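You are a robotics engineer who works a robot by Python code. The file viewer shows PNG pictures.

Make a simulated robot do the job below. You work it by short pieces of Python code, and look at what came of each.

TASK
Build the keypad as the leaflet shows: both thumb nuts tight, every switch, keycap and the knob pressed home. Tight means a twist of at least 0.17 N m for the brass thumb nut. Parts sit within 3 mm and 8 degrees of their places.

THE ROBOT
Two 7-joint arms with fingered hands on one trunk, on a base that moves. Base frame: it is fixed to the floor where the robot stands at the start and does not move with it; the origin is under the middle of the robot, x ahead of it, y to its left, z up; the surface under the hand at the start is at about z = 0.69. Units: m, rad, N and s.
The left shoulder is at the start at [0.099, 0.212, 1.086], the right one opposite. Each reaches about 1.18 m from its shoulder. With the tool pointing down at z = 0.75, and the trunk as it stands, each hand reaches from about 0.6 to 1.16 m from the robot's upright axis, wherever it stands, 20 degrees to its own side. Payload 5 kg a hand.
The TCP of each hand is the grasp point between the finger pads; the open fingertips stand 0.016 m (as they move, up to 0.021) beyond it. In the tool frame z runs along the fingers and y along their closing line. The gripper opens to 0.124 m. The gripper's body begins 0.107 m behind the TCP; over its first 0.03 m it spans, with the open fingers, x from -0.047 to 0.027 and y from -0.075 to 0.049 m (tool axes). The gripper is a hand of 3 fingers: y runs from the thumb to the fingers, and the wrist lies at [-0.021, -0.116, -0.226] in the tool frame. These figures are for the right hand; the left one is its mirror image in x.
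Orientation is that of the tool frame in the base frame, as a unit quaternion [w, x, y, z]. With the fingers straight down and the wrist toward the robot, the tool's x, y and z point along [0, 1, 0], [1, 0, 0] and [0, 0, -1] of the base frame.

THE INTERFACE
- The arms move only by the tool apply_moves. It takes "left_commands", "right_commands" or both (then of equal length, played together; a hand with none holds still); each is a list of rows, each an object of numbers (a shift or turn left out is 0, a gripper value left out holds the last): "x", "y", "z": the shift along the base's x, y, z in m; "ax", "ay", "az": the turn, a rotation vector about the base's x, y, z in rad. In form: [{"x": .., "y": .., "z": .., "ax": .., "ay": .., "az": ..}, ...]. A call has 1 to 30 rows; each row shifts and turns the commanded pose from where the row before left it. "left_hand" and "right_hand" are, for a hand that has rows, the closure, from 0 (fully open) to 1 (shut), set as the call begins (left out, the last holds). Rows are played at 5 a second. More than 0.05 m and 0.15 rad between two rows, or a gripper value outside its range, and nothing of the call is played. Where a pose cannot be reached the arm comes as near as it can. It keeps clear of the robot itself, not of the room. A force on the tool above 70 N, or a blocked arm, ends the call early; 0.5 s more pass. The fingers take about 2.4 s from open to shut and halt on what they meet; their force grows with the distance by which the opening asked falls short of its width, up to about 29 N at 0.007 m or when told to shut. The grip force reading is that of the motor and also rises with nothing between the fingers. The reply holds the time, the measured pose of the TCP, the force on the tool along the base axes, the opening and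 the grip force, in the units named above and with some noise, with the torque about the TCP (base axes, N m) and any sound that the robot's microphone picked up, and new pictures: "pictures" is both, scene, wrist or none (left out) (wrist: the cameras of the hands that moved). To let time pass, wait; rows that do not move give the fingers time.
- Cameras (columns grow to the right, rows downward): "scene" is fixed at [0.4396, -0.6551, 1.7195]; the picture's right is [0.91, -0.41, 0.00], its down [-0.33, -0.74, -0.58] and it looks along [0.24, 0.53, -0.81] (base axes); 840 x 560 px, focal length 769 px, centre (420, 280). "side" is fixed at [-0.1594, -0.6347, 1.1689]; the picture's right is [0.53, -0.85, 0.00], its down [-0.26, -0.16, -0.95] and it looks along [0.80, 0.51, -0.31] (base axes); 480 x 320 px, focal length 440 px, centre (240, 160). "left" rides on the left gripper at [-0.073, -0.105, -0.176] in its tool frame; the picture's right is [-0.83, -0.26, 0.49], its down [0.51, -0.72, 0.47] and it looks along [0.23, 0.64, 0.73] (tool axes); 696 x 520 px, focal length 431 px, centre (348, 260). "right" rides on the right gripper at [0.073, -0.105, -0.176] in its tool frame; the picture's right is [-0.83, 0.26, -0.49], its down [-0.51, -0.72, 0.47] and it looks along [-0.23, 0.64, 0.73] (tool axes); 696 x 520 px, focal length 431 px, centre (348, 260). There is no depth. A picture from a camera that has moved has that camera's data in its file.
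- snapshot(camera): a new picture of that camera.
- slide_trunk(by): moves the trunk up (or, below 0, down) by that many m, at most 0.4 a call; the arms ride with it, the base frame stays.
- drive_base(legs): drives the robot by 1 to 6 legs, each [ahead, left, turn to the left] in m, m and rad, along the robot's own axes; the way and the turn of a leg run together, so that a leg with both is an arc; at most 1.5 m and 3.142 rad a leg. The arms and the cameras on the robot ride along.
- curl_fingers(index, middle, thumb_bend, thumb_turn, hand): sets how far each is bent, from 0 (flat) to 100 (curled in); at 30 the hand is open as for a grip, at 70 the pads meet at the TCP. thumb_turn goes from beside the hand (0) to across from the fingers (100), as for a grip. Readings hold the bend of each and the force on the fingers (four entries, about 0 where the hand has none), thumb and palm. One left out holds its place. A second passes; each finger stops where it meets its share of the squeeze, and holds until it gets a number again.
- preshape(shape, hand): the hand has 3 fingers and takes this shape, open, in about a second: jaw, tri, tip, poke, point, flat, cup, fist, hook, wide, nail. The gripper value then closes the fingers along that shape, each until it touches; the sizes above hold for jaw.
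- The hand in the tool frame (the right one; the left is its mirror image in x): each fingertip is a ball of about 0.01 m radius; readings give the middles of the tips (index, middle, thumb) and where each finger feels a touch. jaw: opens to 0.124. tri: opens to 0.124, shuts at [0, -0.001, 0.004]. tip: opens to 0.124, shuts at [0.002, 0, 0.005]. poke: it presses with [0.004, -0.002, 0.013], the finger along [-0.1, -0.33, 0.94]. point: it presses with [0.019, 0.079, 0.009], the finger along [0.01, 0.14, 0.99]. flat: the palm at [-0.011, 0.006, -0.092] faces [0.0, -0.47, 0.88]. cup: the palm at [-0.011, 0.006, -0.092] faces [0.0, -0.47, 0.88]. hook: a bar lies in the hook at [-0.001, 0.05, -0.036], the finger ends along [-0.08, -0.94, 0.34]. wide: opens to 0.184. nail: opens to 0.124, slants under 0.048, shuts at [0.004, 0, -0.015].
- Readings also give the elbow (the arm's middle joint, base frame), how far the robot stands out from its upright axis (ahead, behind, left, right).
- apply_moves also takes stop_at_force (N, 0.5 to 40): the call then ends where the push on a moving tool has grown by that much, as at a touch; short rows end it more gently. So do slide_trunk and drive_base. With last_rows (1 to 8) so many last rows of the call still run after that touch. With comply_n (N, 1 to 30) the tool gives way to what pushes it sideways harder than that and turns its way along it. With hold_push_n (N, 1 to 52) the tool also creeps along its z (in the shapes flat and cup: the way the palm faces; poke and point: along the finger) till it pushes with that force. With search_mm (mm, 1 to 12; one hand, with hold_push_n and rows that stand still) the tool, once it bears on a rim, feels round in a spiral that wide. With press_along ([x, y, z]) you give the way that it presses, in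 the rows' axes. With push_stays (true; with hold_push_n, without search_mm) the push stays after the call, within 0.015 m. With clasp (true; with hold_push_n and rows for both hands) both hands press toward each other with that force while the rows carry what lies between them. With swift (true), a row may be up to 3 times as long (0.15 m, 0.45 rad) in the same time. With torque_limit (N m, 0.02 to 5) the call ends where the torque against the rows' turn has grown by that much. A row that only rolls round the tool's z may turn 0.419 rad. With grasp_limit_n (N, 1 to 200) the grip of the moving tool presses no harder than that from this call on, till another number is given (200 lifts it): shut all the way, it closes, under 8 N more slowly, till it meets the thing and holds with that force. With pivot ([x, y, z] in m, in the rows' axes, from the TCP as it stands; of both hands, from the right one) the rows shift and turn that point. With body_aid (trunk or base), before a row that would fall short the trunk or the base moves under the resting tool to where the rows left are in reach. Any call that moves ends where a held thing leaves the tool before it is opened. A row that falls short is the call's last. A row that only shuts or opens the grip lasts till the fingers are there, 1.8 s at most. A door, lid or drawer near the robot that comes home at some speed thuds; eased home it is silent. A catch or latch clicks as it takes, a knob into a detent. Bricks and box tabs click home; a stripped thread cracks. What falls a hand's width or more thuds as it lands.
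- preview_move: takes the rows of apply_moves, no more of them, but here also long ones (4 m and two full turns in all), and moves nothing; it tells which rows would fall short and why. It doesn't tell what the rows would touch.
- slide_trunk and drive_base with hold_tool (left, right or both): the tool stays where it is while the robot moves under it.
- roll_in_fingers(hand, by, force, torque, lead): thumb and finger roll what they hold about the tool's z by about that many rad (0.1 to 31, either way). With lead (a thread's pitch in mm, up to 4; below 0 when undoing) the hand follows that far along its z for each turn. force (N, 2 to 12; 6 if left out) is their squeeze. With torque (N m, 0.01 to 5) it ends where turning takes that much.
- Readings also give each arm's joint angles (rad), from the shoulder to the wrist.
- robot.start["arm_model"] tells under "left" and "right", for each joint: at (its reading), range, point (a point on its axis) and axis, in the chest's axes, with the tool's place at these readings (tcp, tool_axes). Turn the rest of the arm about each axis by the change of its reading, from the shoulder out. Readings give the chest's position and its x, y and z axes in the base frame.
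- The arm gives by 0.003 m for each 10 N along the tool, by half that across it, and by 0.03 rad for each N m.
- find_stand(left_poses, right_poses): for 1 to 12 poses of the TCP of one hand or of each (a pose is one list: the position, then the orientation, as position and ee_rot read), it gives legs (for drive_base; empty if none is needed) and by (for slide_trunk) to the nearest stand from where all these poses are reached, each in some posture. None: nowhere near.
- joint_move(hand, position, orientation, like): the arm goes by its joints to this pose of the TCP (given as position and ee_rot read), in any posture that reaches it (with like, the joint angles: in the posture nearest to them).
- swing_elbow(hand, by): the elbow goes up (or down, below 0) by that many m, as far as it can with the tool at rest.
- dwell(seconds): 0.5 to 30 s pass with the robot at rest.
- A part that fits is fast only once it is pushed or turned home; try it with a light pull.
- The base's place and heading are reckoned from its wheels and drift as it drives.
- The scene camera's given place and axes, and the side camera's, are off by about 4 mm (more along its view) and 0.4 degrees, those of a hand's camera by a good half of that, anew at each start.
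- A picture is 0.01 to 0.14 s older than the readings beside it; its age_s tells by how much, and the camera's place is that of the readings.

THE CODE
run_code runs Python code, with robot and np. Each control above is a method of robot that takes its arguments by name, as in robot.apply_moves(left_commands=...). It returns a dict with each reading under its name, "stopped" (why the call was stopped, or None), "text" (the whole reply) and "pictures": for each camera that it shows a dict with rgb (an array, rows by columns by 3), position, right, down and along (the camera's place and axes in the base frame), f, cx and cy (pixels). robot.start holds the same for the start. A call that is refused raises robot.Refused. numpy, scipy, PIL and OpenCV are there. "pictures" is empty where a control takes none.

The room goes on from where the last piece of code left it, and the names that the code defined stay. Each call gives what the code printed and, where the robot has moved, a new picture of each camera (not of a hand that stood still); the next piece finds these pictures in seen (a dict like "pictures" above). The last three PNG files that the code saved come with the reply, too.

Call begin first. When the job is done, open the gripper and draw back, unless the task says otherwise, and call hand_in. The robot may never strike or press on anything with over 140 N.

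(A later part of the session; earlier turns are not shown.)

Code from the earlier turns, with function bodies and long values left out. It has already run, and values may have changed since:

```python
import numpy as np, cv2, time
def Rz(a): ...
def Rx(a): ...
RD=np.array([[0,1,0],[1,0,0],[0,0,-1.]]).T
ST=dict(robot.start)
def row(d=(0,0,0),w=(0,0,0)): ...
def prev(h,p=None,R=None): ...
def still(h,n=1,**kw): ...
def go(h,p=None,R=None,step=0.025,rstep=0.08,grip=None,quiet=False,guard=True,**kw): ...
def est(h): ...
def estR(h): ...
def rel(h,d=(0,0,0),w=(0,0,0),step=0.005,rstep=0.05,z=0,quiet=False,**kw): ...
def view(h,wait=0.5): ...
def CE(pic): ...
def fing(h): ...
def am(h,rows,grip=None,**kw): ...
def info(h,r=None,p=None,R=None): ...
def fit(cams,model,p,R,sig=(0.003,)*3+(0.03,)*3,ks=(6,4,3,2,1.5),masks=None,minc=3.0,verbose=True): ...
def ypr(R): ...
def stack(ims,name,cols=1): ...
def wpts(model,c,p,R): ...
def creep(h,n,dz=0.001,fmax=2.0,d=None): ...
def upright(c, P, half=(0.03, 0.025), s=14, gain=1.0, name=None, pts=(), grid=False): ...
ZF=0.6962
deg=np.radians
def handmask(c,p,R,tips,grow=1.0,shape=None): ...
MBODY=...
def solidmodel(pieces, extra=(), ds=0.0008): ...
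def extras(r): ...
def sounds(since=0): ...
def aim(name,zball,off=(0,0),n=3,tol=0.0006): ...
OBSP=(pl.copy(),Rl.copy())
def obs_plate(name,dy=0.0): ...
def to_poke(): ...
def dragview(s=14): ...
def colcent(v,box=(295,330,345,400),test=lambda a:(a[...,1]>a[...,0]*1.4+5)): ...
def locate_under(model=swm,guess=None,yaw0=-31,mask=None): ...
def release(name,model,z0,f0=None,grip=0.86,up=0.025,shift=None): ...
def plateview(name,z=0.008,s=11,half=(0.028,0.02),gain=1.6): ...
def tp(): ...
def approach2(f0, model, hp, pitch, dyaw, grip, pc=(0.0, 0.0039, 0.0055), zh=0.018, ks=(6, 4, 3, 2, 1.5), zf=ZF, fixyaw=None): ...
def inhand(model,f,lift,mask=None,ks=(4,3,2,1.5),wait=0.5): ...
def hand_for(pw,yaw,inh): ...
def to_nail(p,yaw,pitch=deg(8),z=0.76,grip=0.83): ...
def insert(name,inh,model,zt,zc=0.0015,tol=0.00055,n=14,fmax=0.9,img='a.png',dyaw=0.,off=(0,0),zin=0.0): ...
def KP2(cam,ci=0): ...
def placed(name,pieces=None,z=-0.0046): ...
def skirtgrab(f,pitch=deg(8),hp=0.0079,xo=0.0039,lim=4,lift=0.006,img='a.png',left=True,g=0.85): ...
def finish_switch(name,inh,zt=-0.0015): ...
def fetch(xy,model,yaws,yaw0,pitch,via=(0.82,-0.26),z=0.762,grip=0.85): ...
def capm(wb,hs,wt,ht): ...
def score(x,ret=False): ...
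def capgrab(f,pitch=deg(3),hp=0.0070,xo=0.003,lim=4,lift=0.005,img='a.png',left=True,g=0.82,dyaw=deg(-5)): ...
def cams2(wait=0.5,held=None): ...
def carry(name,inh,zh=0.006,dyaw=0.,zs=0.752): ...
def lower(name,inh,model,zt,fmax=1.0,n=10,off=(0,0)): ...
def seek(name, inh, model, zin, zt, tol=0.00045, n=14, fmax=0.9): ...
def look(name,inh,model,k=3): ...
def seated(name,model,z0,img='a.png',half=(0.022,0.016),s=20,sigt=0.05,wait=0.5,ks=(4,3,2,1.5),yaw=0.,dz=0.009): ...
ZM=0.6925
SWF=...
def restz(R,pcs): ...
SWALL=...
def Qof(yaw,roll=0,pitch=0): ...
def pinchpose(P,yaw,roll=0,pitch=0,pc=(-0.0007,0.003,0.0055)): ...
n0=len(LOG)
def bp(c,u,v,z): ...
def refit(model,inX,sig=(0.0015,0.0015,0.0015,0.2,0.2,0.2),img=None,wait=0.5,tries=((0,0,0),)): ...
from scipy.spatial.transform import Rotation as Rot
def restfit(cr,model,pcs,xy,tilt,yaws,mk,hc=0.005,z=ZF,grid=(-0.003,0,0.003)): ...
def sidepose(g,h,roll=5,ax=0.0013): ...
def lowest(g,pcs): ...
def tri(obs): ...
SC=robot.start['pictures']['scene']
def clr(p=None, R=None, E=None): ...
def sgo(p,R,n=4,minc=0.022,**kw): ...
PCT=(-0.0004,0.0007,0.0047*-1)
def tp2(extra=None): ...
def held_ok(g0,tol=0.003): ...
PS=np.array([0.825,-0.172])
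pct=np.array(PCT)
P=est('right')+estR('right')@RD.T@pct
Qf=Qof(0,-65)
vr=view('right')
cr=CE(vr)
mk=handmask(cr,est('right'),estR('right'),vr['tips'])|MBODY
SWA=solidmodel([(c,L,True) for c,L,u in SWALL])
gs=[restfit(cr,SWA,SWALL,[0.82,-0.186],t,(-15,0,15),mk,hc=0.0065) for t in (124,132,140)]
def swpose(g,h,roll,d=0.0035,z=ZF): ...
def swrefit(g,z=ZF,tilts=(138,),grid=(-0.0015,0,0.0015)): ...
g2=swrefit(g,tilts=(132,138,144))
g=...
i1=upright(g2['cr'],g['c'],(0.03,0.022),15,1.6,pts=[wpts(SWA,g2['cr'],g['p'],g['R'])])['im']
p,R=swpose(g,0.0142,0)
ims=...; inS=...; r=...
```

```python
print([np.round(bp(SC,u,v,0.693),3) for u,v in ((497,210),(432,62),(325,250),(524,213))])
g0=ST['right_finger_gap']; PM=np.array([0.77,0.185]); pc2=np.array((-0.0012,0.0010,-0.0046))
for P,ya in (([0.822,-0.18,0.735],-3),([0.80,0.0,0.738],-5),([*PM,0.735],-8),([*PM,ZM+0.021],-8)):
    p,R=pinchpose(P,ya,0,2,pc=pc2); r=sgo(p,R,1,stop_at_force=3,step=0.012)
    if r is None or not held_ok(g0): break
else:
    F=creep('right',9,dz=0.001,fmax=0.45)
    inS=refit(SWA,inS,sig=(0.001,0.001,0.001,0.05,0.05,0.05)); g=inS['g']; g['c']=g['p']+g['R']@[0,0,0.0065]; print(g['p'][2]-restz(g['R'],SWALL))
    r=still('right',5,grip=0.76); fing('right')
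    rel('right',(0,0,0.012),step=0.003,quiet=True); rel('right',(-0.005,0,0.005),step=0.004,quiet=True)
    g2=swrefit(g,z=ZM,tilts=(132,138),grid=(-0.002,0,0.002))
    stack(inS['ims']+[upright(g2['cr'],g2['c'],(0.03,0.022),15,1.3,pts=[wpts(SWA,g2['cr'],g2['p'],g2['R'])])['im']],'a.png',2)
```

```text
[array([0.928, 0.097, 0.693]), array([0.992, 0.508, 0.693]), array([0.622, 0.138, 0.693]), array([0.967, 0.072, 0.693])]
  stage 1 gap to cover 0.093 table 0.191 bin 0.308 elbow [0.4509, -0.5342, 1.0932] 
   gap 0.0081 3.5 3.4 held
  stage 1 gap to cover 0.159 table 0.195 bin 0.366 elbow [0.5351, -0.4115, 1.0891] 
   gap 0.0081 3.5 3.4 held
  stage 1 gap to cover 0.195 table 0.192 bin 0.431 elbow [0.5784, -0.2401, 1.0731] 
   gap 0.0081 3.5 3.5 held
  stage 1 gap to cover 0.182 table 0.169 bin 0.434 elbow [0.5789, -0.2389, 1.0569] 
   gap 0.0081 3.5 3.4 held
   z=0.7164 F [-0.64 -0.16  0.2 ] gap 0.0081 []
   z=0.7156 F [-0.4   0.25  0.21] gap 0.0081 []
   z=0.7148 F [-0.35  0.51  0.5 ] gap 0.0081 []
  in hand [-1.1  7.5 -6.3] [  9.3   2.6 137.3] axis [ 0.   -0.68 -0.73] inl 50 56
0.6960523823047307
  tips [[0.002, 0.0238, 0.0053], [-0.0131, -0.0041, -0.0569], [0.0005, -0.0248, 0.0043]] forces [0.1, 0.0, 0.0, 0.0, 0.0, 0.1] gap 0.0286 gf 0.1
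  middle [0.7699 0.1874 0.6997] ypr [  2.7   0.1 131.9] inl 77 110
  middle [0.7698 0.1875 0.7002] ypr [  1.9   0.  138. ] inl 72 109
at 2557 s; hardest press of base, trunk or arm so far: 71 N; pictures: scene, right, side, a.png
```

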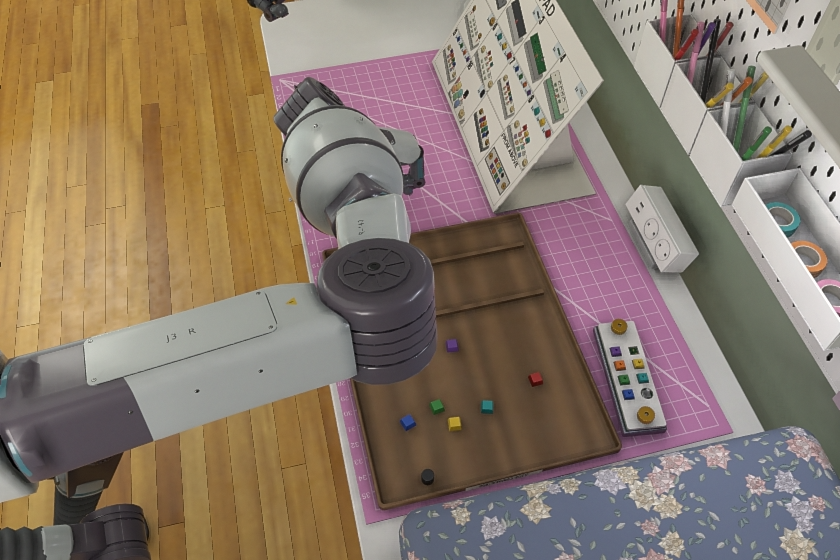

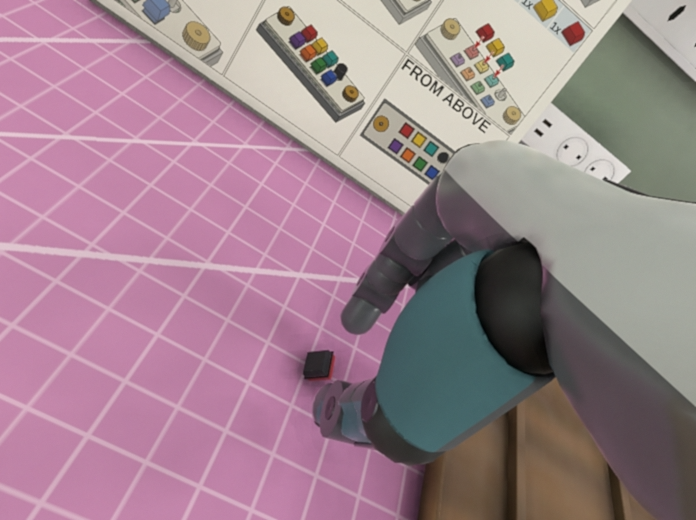

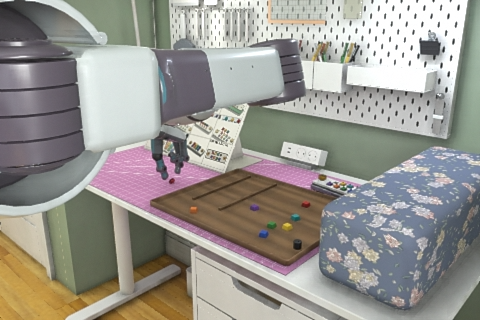

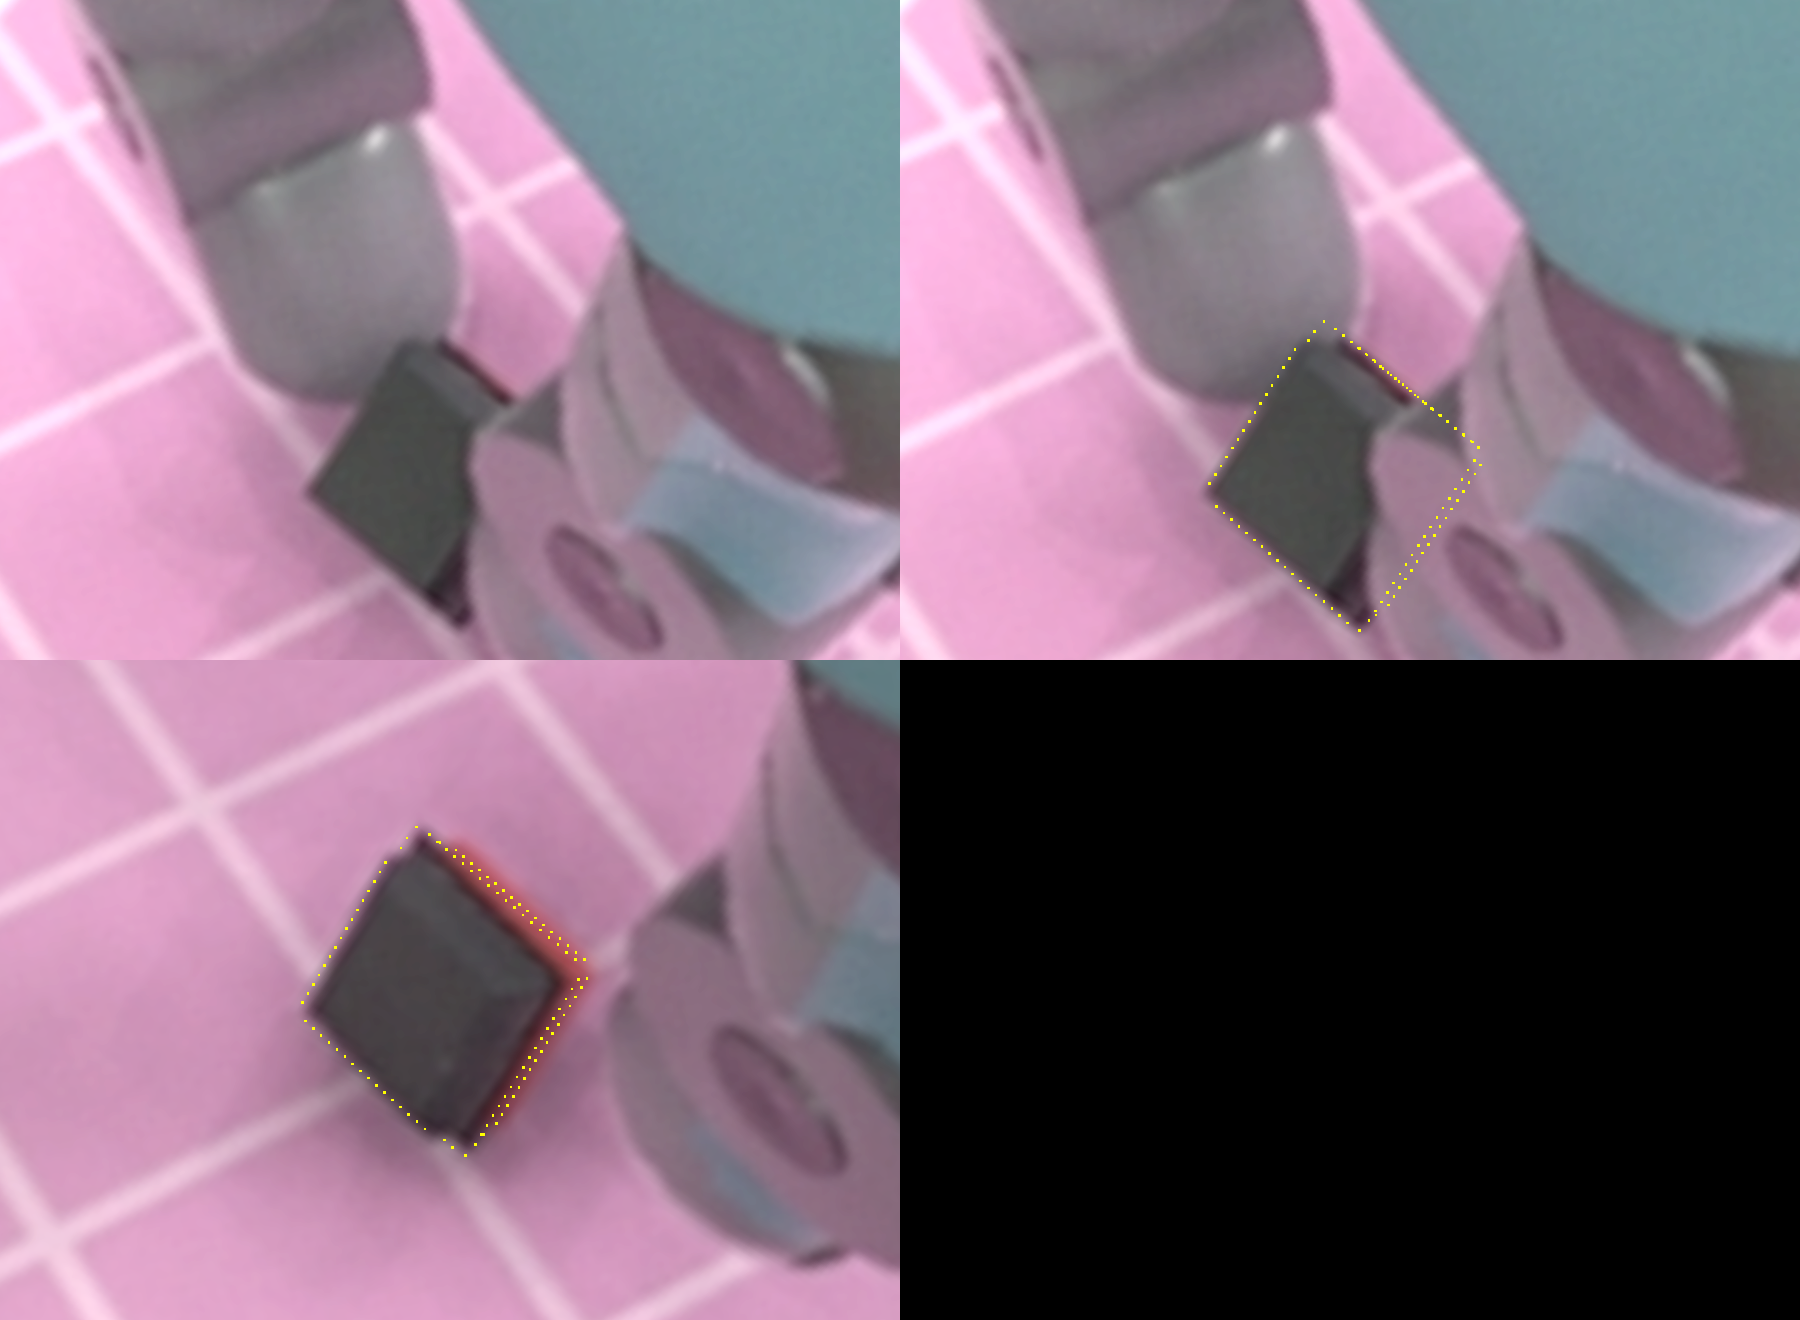

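```python
g=g2
p,R=swpose(g,0.04,48,z=ZM); prev('right',p,R); r=sgo(p,R,4,stop_at_force=3)
g2=swrefit(g,z=ZM,tilts=(128,132,138),grid=(-0.003,0,0.003))
ims=[upright(g2['cr'],g2['c'],(0.03,0.022),15,1.3,pts=[wpts(SWA,g2['cr'],g2['p'],g2['R'])])['im']]
if r and g2['inl']>0.55*g2['n']:
    g=g2; p,R=swpose(g,0.025,48,z=ZM); r=sgo(p,R,1,step=0.004,stop_at_force=2)
    g2=swrefit(g,z=ZM,tilts=(128,132,138))
    ims.append(upright(g2['cr'],g2['c'],(0.03,0.022),15,1.3,pts=[wpts(SWA,g2['cr'],g2['p'],g2['R'])])['im'])
stack(ims,'a.png',2); info('right')
```

```text
every row is in reach
right fingertips at the last pose, as now bent (base frame): [[0.795, 0.184, 0.734], [0.763, 0.129, 0.763], [0.746, 0.184, 0.731]]
  stage 1 gap to cover 0.141 table 0.177 bin 0.429 elbow [0.5718, -0.298, 1.0429] 
  stage 2 gap to cover 0.101 table 0.160 bin 0.422 elbow [0.5571, -0.3416, 1.0166] 
  stage 3 gap to cover 0.062 table 0.132 bin 0.417 elbow [0.5367, -0.3818, 0.9846] 
  elbow -> [0.5557, -0.3606, 1.0679]
  stage 4 gap to cover 0.085 table 0.097 bin 0.415 elbow [0.533, -0.3977, 1.0122] 
  middle [0.7702 0.1868 0.6996] ypr [  5.1   0.  127.9] inl 31 43
  middle [0.7725 0.1852 0.6997] ypr [  3.5  -0.  132.1] inl 28 54
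  middle [0.772  0.1853 0.7002] ypr [  2.8  -0.  138. ] inl 31 49
  stage 1 gap to cover 0.077 table 0.082 bin 0.410 elbow [0.5339, -0.4011, 1.0072] 
  middle [0.7719 0.1871 0.6996] ypr [  6.5   0.  127.8] inl 53 82
  middle [0.7726 0.1889 0.6997] ypr [ -2.8   0.  132.1] inl 48 86
  middle [0.7715 0.1869 0.7002] ypr [ 12.6   0.  137.9] inl 40 79
R t=2565.6 p=[0.7709 0.1794 0.7182] est=[0.7714 0.1799 0.7194] F=[-0.8, -0.5, 0.2] T=[0.03, -0.01, -0.03] gap=0.0286 gf=0.3 elz=1.01
at 2566 s; hardest press of base, trunk or arm so far: 71 N; pictures: scene, right, side, a.png
```

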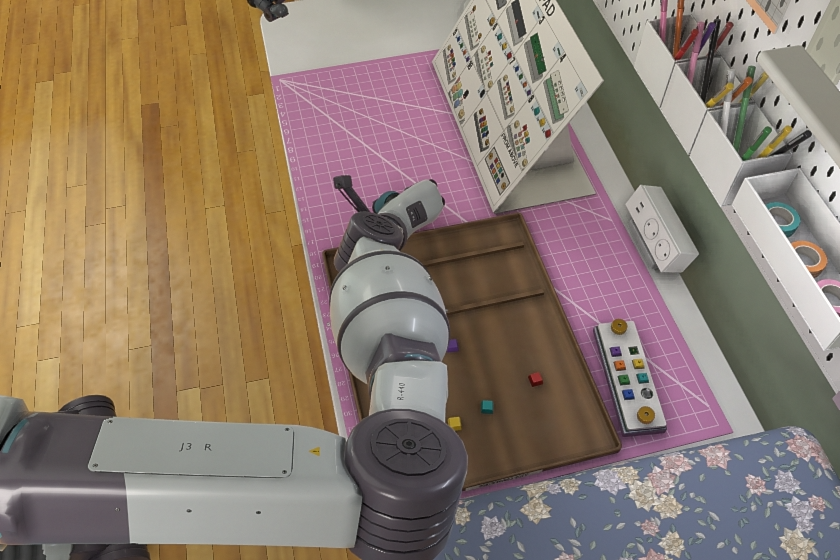

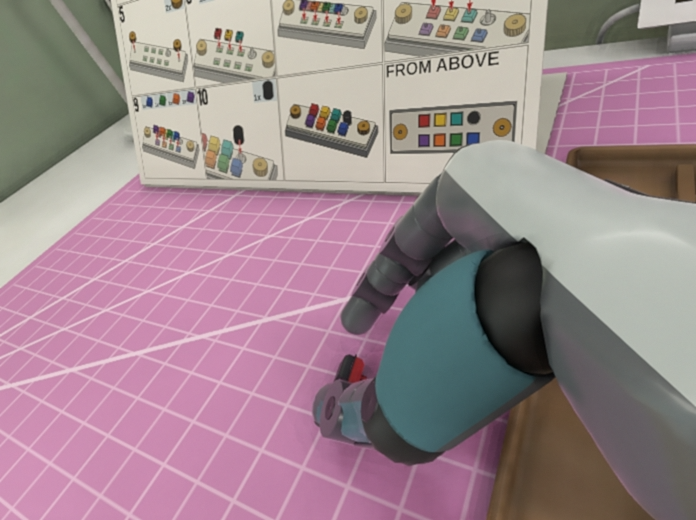

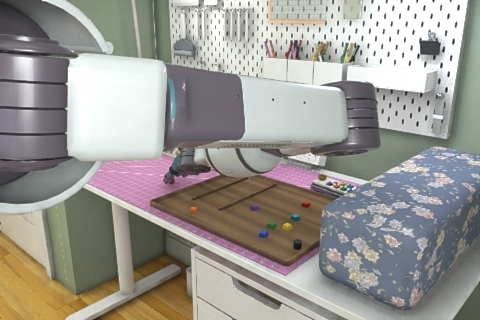

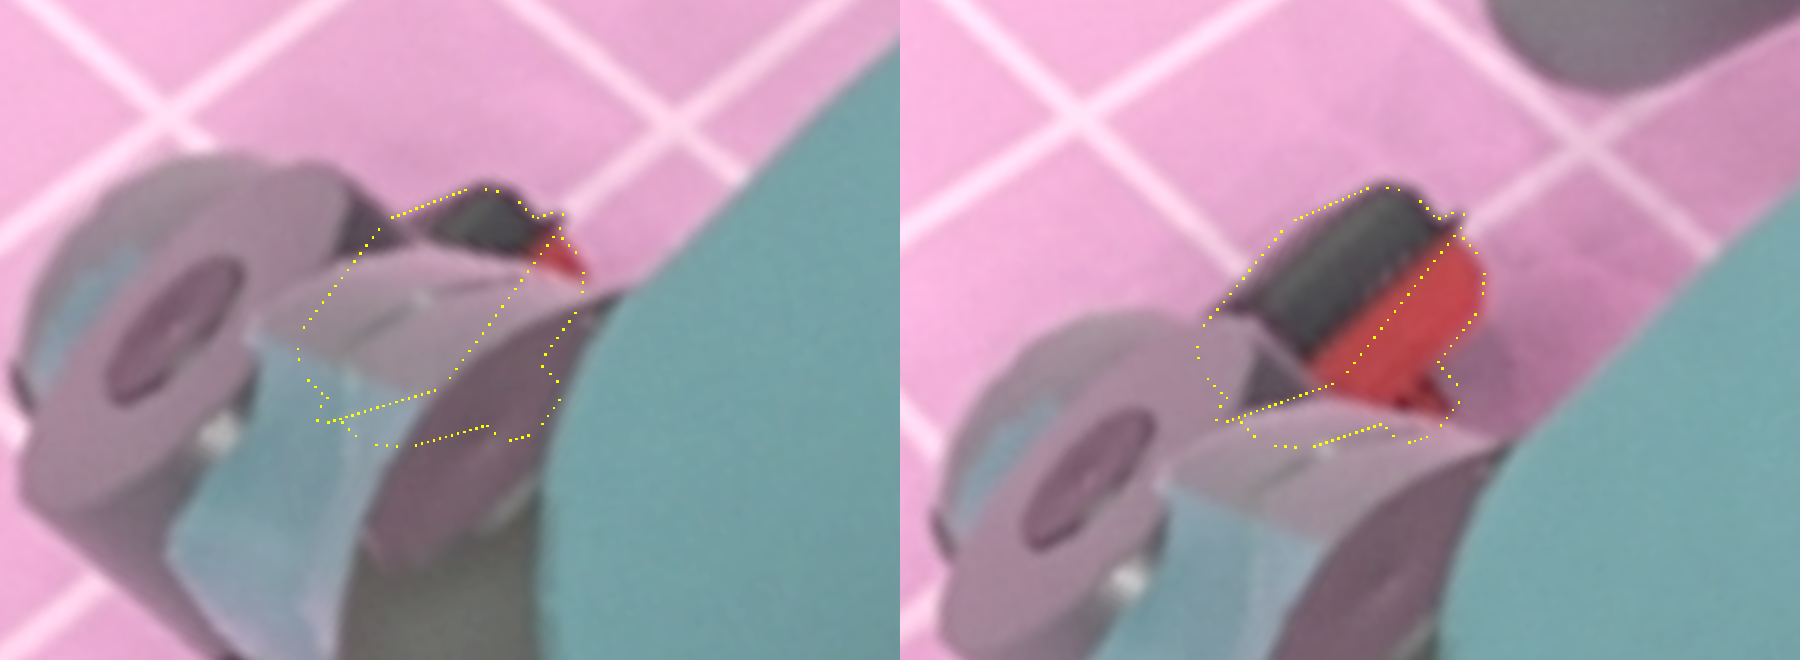

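```python
g=g2; g['R']=Rz(deg(3))@Rx(deg(128))
p,R=swpose(g,0.0175,48,z=ZM); r=sgo(p,R,1,step=0.003,stop_at_force=1.5)
g2=swrefit(g,z=ZM,tilts=(124,130))
ims=[upright(g2['cr'],g2['c'],(0.03,0.022),15,1.3,pts=[wpts(SWA,g2['cr'],g2['p'],g2['R'])])['im']]
if g2['inl']>0.6*g2['n'] and abs(ypr(g2['R'])[0]-3)<6: g=g2
p,R=swpose(g,0.0145,48,z=ZM,d=0.003); r=sgo(p,R,1,step=0.0015,stop_at_force=1.5); still('right',3); print(ST['right_mean force']); fing('right')
if r and max(ST['right_finger forces'])<0.3:
    am('right',[row((0,0,-0.001)),row(),row(),row()]); print(ST['right_mean force']); fing('right')
    if max(ST['right_finger forces'])>0.8: am('right',[row((0,0,0.001)),row(),row(),row()])
if r and max(ST['right_finger forces'])<1:
    p0=est('right'); Qh=estR('right')@RD.T; inS=dict(p=Qh.T@(g['p']-p0),R=Qh.T@g['R'])
    r=still('right',9,grip=1.0,grasp_limit_n=3); info('right',r); fing('right')
    if min(ST['right_finger forces'][0],ST['right_finger forces'][4])>1.2 and ST['right_finger_gap']>0.007:
        rel('right',(0,0,0.008),step=0.002,quiet=True); fing('right')
    inS=refit(SWA,inS,sig=(0.0015,0.0015,0.001,0.1,0.1,0.1)); ims+=inS['ims']
stack(ims,'a.png',2)
```

```text
stage 1 gap to cover 0.069 table 0.075 bin 0.418 elbow [0.5333, -0.3963, 0.9952] 
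  middle [0.7704 0.1863 0.6996] ypr [ -4.2   0.1 123.7] inl 67 90
  middle [0.7707 0.1874 0.6996] ypr [ -2.1  -0.  130. ] inl 50 87
  stage 1 gap to cover 0.068 table 0.072 bin 0.419 elbow [0.5339, -0.3962, 0.9934] 
[0.13, 0.28, 0.12]
  tips [[0.002, 0.0238, 0.0053], [-0.0131, -0.0041, -0.0569], [0.0005, -0.0248, 0.0043]] forces [0.1, 0.0, 0.0, 0.0, 0.3, 0.0] gap 0.0286 gf 0.0
R t=2571.5 p=[0.7708 0.1813 0.7101] est=[0.7723 0.181  0.7095] F=[0.0, 0.2, 0.4] T=[-0.01, -0.01, -0.03] gap=0.0117 gf=3.4 elz=0.99 |left_mean force: [0.0, -0.11, 0.03] |right_mean force: [-0.09, -0.15, 0.34] |right_touch: [[0.0012, 0.008, 0.0074], None, [-0.0006, -0.0074, 0.0041]] |hardest press of base, trunk or arm so far: 71 N |stops so far: 1
  tips [[0.0024, 0.0153, 0.0048], [-0.0118, -0.0044, -0.0624], [-0.0004, -0.0163, 0.004]] forces [2.9, 0.0, 0.0, 0.0, 2.8, 0.0] gap 0.0117 gf 3.4
  tips [[0.0024, 0.0153, 0.0048], [-0.0118, -0.0044, -0.0624], [-0.0004, -0.0163, 0.004]] forces [2.5, 0.0, 0.0, 0.0, 2.6, 0.0] gap 0.0117 gf 2.8
  in hand [ -2.1   4.2 -13.2] [ 5.6  5.5 74.4] axis [ 0.1  -0.84 -0.53] inl 26 50
at 2573 s; hardest press of base, trunk or arm so far: 71 N; pictures: scene, right, side, a.png
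```

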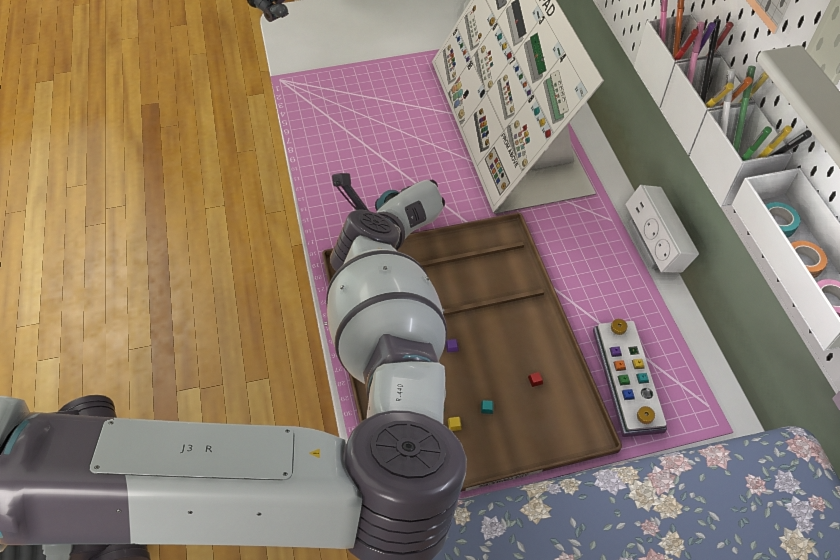

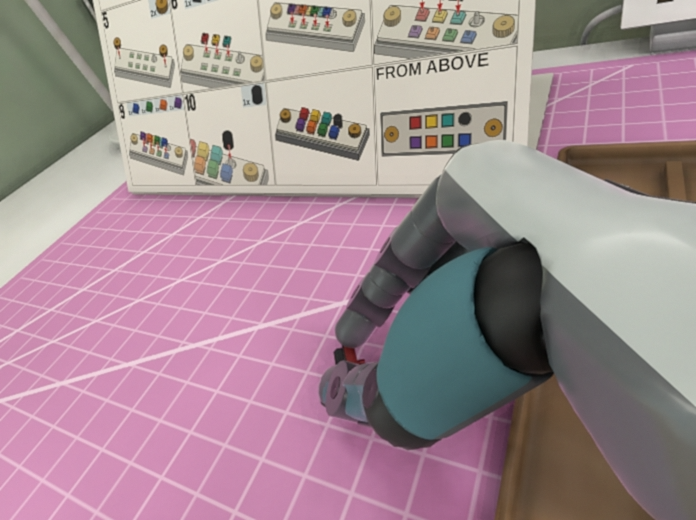

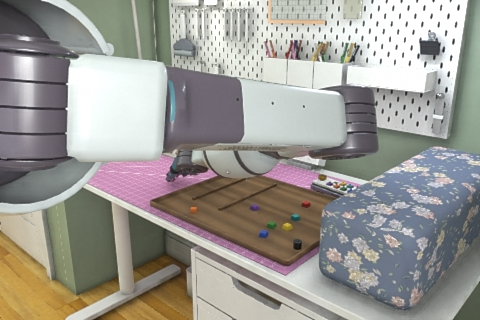

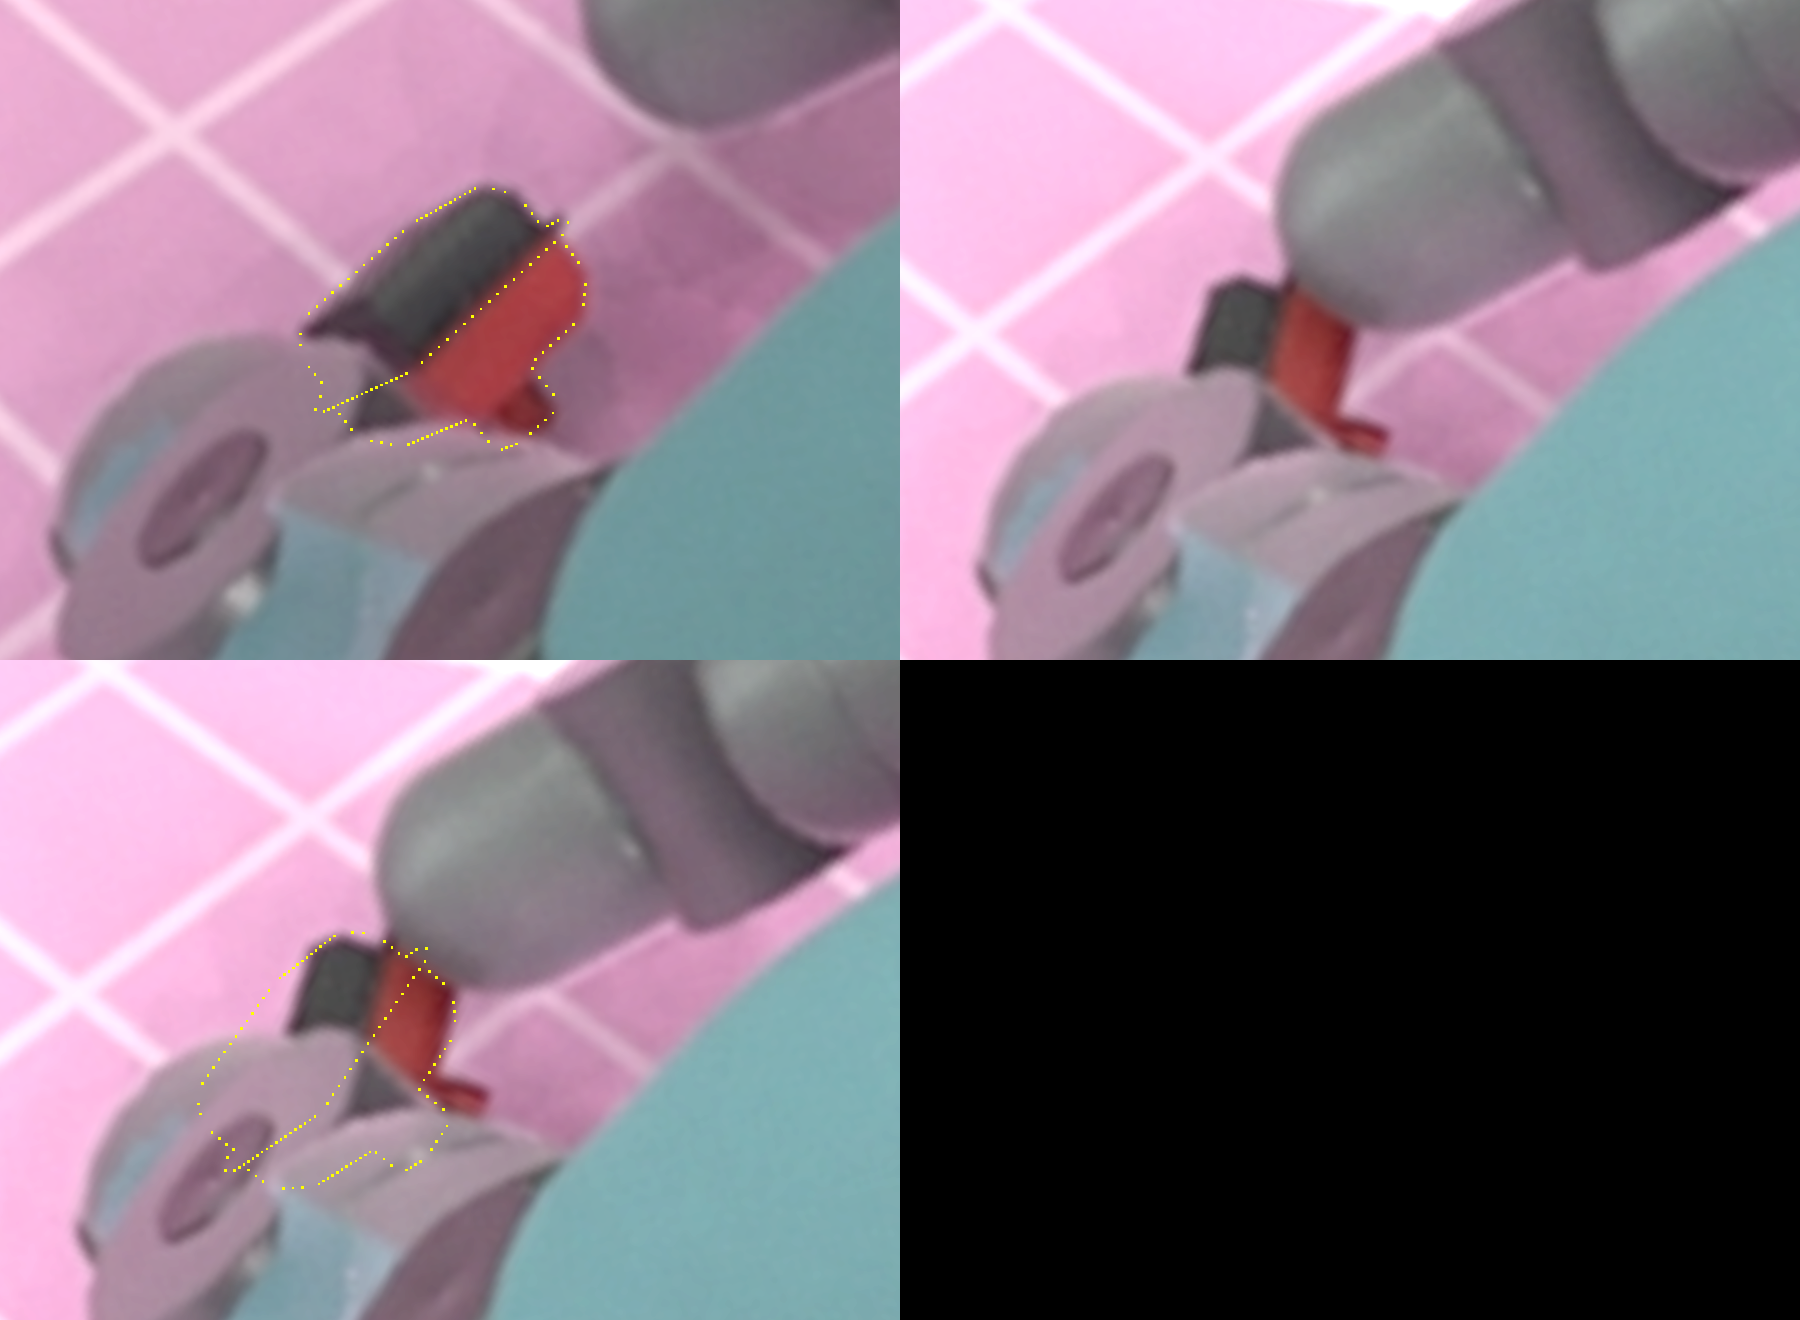

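```python
def widefit(model,g,cr,mk,n=60,sw=0.3,sp=0.002,hc=0.0065,seed=0):
    rs=np.random.RandomState(seed); c=g['p']+g['R']@[0,0,hc]; out=[]
    for i in range(n):
        R0=Rot.from_rotvec(rs.randn(3)*sw).as_matrix()@g['R']; p0=c+rs.randn(3)*sp*[1,1,0.5]-R0@[0,0,hc]
        try: f=fit([cr],model,p0,R0,sig=(0.0015,0.0015,0.0008,0.12,0.12,0.12),masks=[mk],ks=(4,3,2,1.5),verbose=False)
        except Exception: continue
        out.append(f)
    out.sort(key=lambda f:-(f['inl']-0.7*(f['n']-f['inl'])))
    for f in out[:5]: print('  ',np.round(f['p']+f['R']@[0,0,hc],4),np.round(ypr(f['R']),1),'axis',np.round(f['R'][:,2],2),f['inl'],f['n'])
    return out
import warnings; warnings.filterwarnings('ignore')
vr=view('right',0); cr=CE(vr); mk=handmask(cr,est('right'),estR('right'),vr['tips'])|MBODY
g0_=dict(p=inS['g']['p'],R=Rz(deg(25))@Rx(deg(120))); g0_['p']=inS['g']['p']+inS['g']['R']@[0,0,0.0065]-g0_['R']@[0,0,0.0065]
o=widefit(SWA,g0_,cr,mk,n=50)
c=o[0]['p']+o[0]['R']@[0,0,0.0065]
stack([upright(cr,c,(0.02,0.016),22,1.3,pts=[wpts(SWA,cr,f['p'],f['R'])])['im'] for f in o[:4]],'a.png',2); fing('right')
```

```text
[0.7731 0.1867 0.7066] [18.9  2.  97.5] axis [ 0.32 -0.94 -0.13] 42 53
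   [0.7716 0.1862 0.7084] [ 15.6   2.9 100. ] axis [ 0.26 -0.95 -0.17] 38 51
   [0.7708 0.1857 0.7095] [ 22.9   9.4 106.3] axis [ 0.33 -0.9  -0.28] 38 52
   [0.7719 0.1859 0.7078] [20.5 -0.8 98.8] axis [ 0.35 -0.92 -0.15] 39 55
   [0.7717 0.1865 0.7082] [ 17.7   2.1 104.2] axis [ 0.29 -0.93 -0.24] 37 51
  tips [[0.0024, 0.0153, 0.0048], [-0.0118, -0.0044, -0.0624], [-0.0004, -0.0163, 0.004]] forces [2.5, 0.0, 0.0, 0.1, 2.6, 0.1] gap 0.0117 gf 3.2
at 2573 s; hardest press of base, trunk or arm so far: 71 N; pictures: a.png
```

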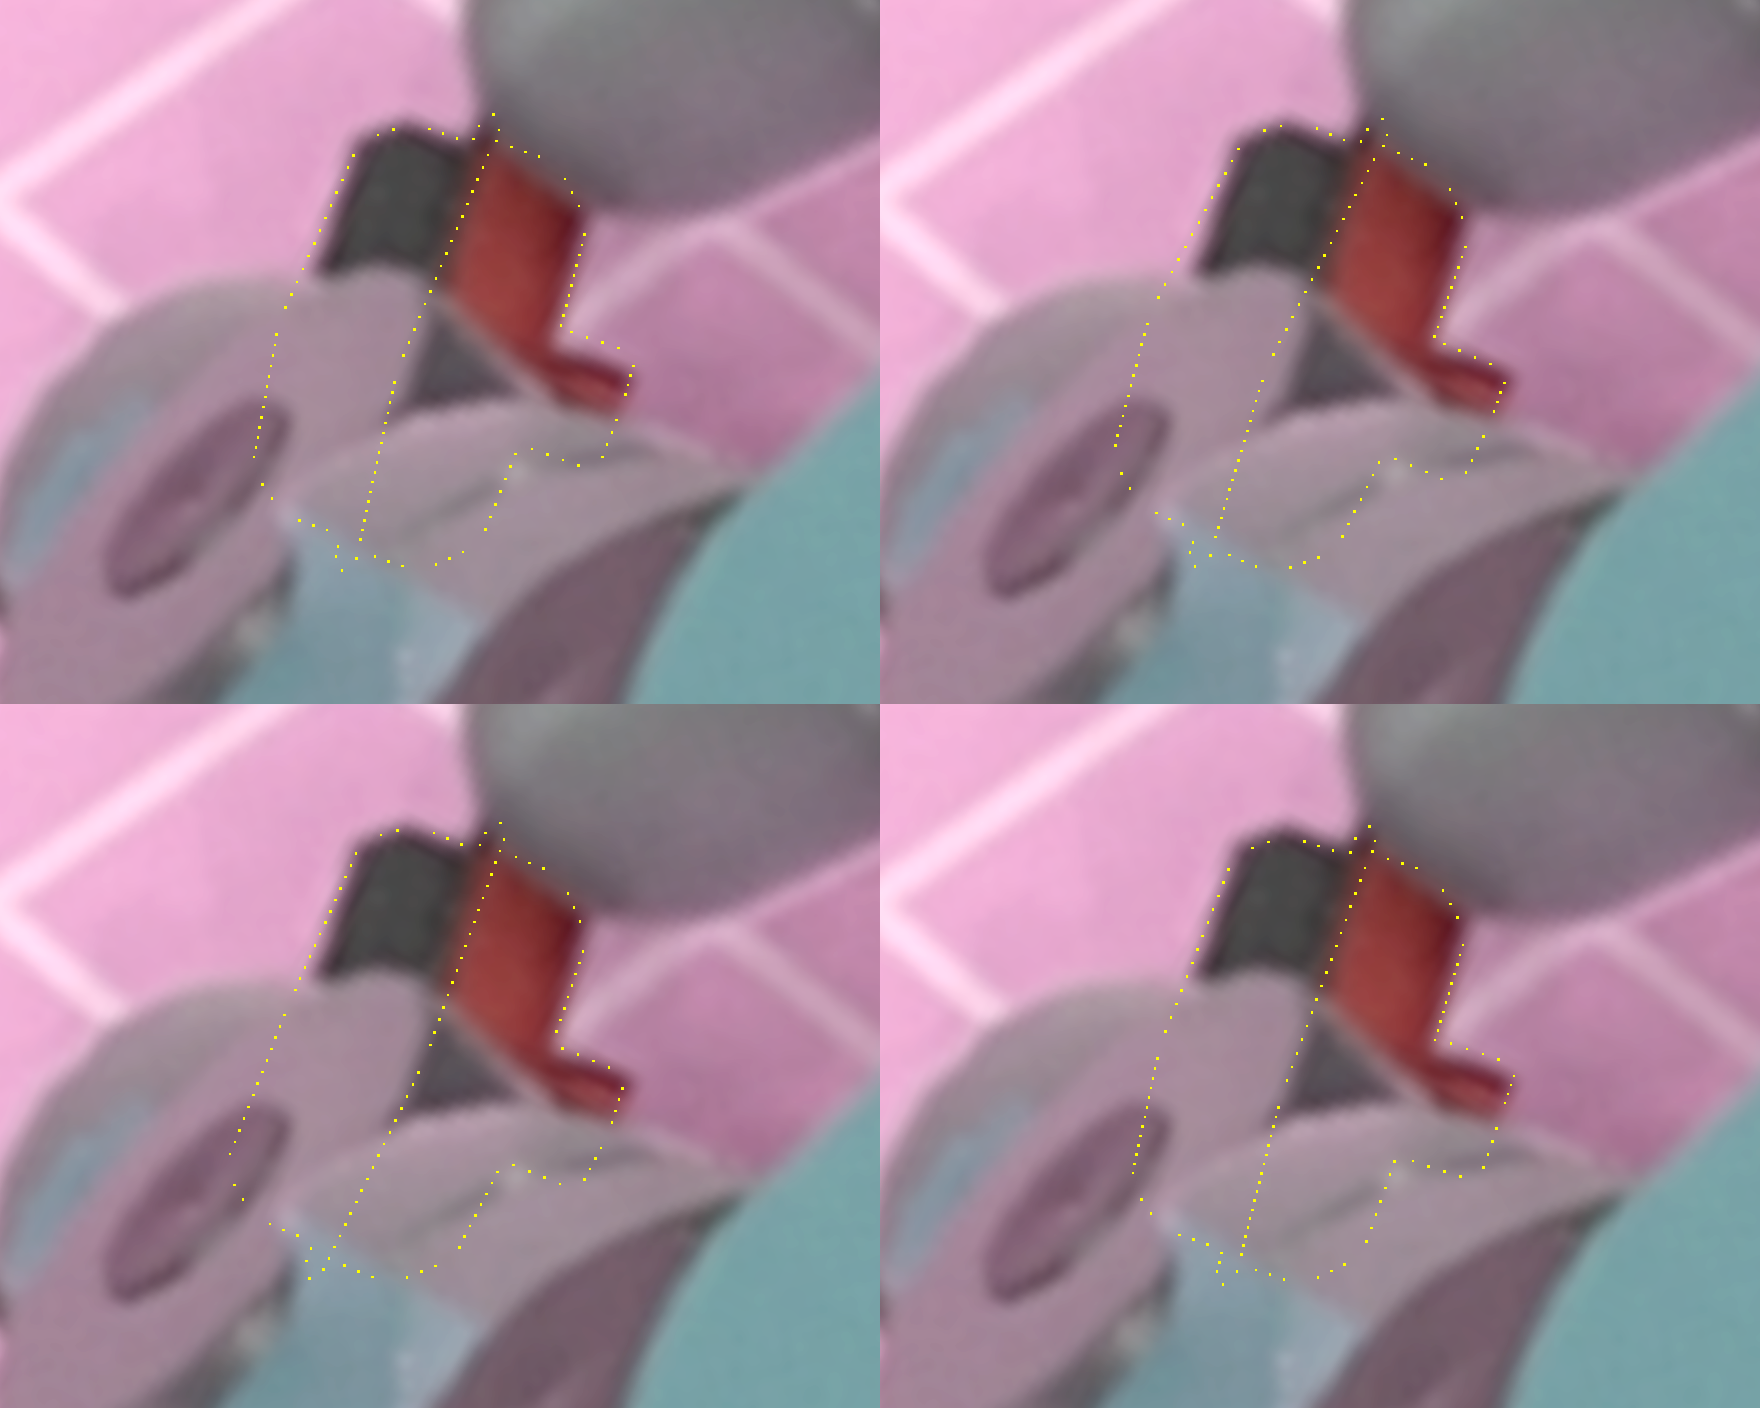

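```python
g=o[4]; p0=est('right'); Qh=estR('right')@RD.T; inS=dict(p=Qh.T@(g['p']-p0),R=Qh.T@g['R']); g0=ST['right_finger_gap']; PS=np.array([0.822,-0.165])
for P,ya,ro,n in (([0.77,0.18,0.725],0,10,2),([0.78,0.13,0.738],0,-5,1),([0.81,-0.05,0.738],0,-20,1),([*PS,ZF+0.035],0,-48,2)):
    p,R=pinchpose(P,ya,ro,2,pc=pc2); r=sgo(p,R,n,stop_at_force=3,step=0.012)
    if r is None or not held_ok(g0,0.004): break
inS=refit(SWA,inS,sig=(0.0015,0.0015,0.0015,0.12,0.12,0.12),tries=((0,0,0),(0.15,0,0),(-0.15,0,0),(0,0.15,0),(0,-0.15,0)),img='a.png')
print('over floor',lowest(inS['g'],SWALL),'tilt',np.degrees(np.arccos(inS['g']['R'][2,2])))
```

```text
stage 1 gap to cover 0.181 table 0.138 bin 0.412 elbow [0.5647, -0.3362, 1.1009] 
  stage 2 gap to cover 0.248 table 0.174 bin 0.420 elbow [0.5751, -0.2685, 1.1501] 
   gap 0.0123 2.4 2.7 held
  stage 1 gap to cover 0.251 table 0.196 bin 0.410 elbow [0.571, -0.269, 1.1532] 
   gap 0.0123 2.3 2.6 held
  stage 1 gap to cover 0.236 table 0.188 bin 0.357 elbow [0.5498, -0.3522, 1.1797] 
   gap 0.0123 2.2 2.5 held
  stage 1 gap to cover 0.224 table 0.165 bin 0.354 elbow [0.5535, -0.3465, 1.1687] 
R t=2592.1 p=[ 0.8209 -0.1415  0.7376] est=[ 0.8209 -0.1415  0.7376] F=[-0.6, -0.2, -0.2] T=[0.01, 0.02, -0.01] gap=0.0010 gf=0.1 elz=1.15 eR=[0.088, -0.001, 0.002] STOPPED: stopped in row 4 (right hand): the held thing left the tool; the commanded pose is now the measured one |hardest press of base, trunk or arm so far: 71 N |stops so far: 1 |stopped in row 4 (right hand): the held thing left the tool; the commanded pose is now the measured one
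  stage 2 gap to cover 0.209 table 0.144 bin 0.352 elbow [0.557, -0.3528, 1.1533] stopped in row 4 (right hand): the held thing left the tool; the commanded pose is now the measured one
  in hand [ -2.9   4.5 -13.6] [12.6 14.7 66. ] axis [ 0.29 -0.36  0.89] inl 2 4
over floor 0.024665589189151627 tilt 27.362114277221732
at 2593 s; hardest press of base, trunk or arm so far: 71 N; pictures: scene, right, side, a.png
```

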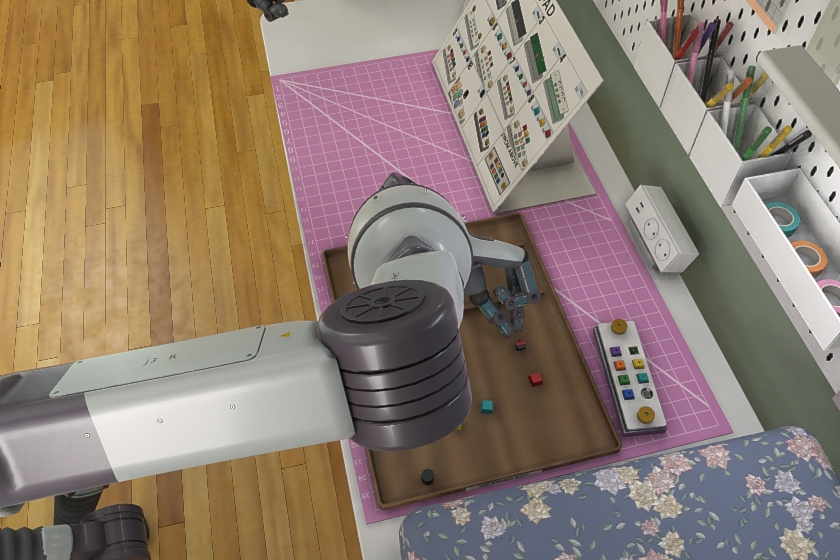

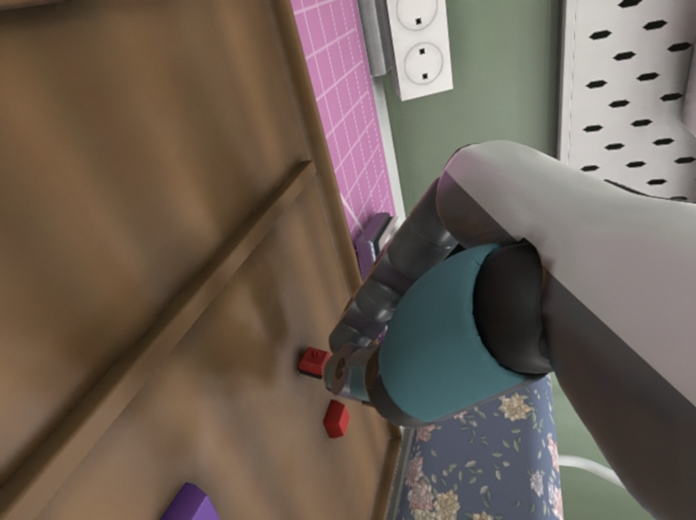

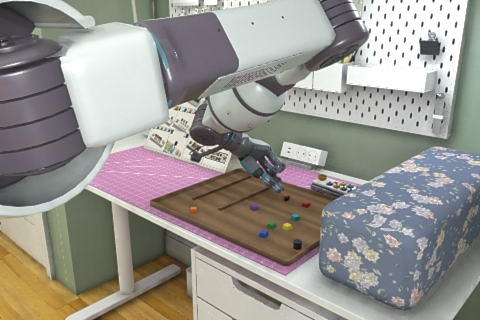

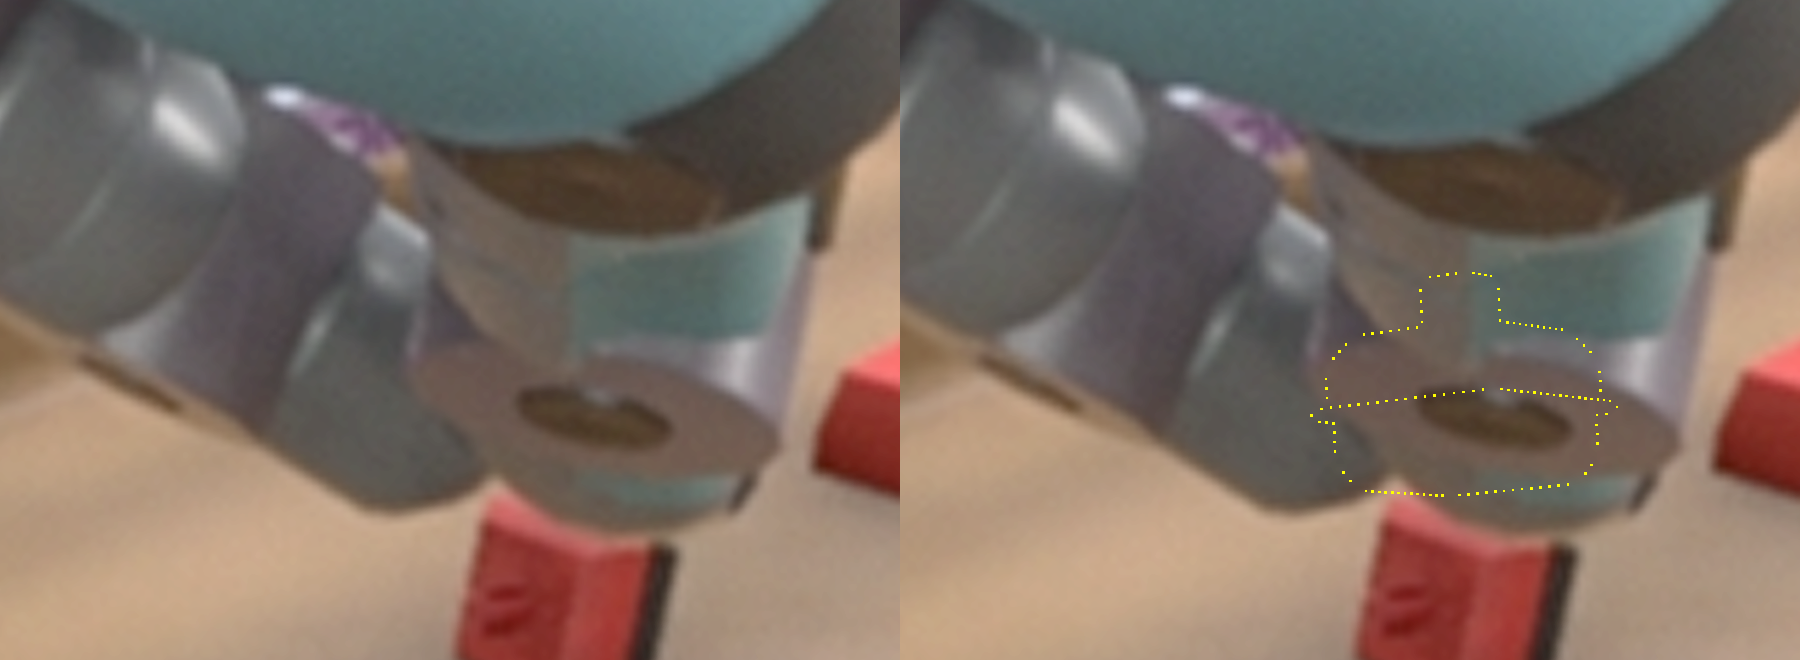

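```python
print(sounds(n0))
still('right',6,grip=0.76)
va=view('right'); ca=CE(va); ma=handmask(ca,est('right'),estR('right'),va['tips'])|MBODY
xy=bp(ca,314,362,ZF+0.008); print(xy)
p,R=pinchpose([xy[0]-0.012,xy[1]-0.015,ZF+0.045],0,-10,0,pc=pc2); r=sgo(p,R,2,stop_at_force=3)
vr=view('right'); cr=CE(vr); mk=handmask(cr,est('right'),estR('right'),vr['tips'])|MBODY
g=restfit(cr,SWA,SWALL,xy,70,np.arange(130,231,20),mk,hc=0.0065,grid=(-0.002,0.002))
g2=fit([cr,ca],SWA,g['p'],g['R'],sig=(0.002,0.002,0.0005,0.1,0.1,0.1),masks=[mk,ma]); print(np.degrees(np.arccos(g2['R'][2,2])),g2['R'][:,2])
stack([upright(c,g['c'],(0.02,0.016),22,1.4,pts=pp)['im'] for c in (cr,ca) for pp in ([],[wpts(SWA,c,g2['p'],g2['R'])])],'a.png',2)
```

```text
[]
[ 0.8309 -0.1676  0.7042]
  stage 1 gap to cover 0.167 table 0.181 bin 0.329 elbow [0.5209, -0.4318, 1.1525] 
  stage 2 gap to cover 0.126 table 0.202 bin 0.307 elbow [0.4782, -0.5103, 1.1346] 
  middle [ 0.8302 -0.1638  0.7041] ypr [168.8  -0.   70.2] inl 101 117
  fit p [ 0.8292 -0.1702  0.701 ] ypr [168.13  -1.01  71.13] dx [  0.2  -0.4  -0.8 -13.1  20.  -12.1] inl 144/253 med 0.50 sd [ 0.19  0.17  0.16 21.3  19.39 16.9 ]
71.12856586122055 [0.2002 0.9248 0.3234]
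at 2600 s; hardest press of base, trunk or arm so far: 71 N; pictures: scene, right, side, a.png
```

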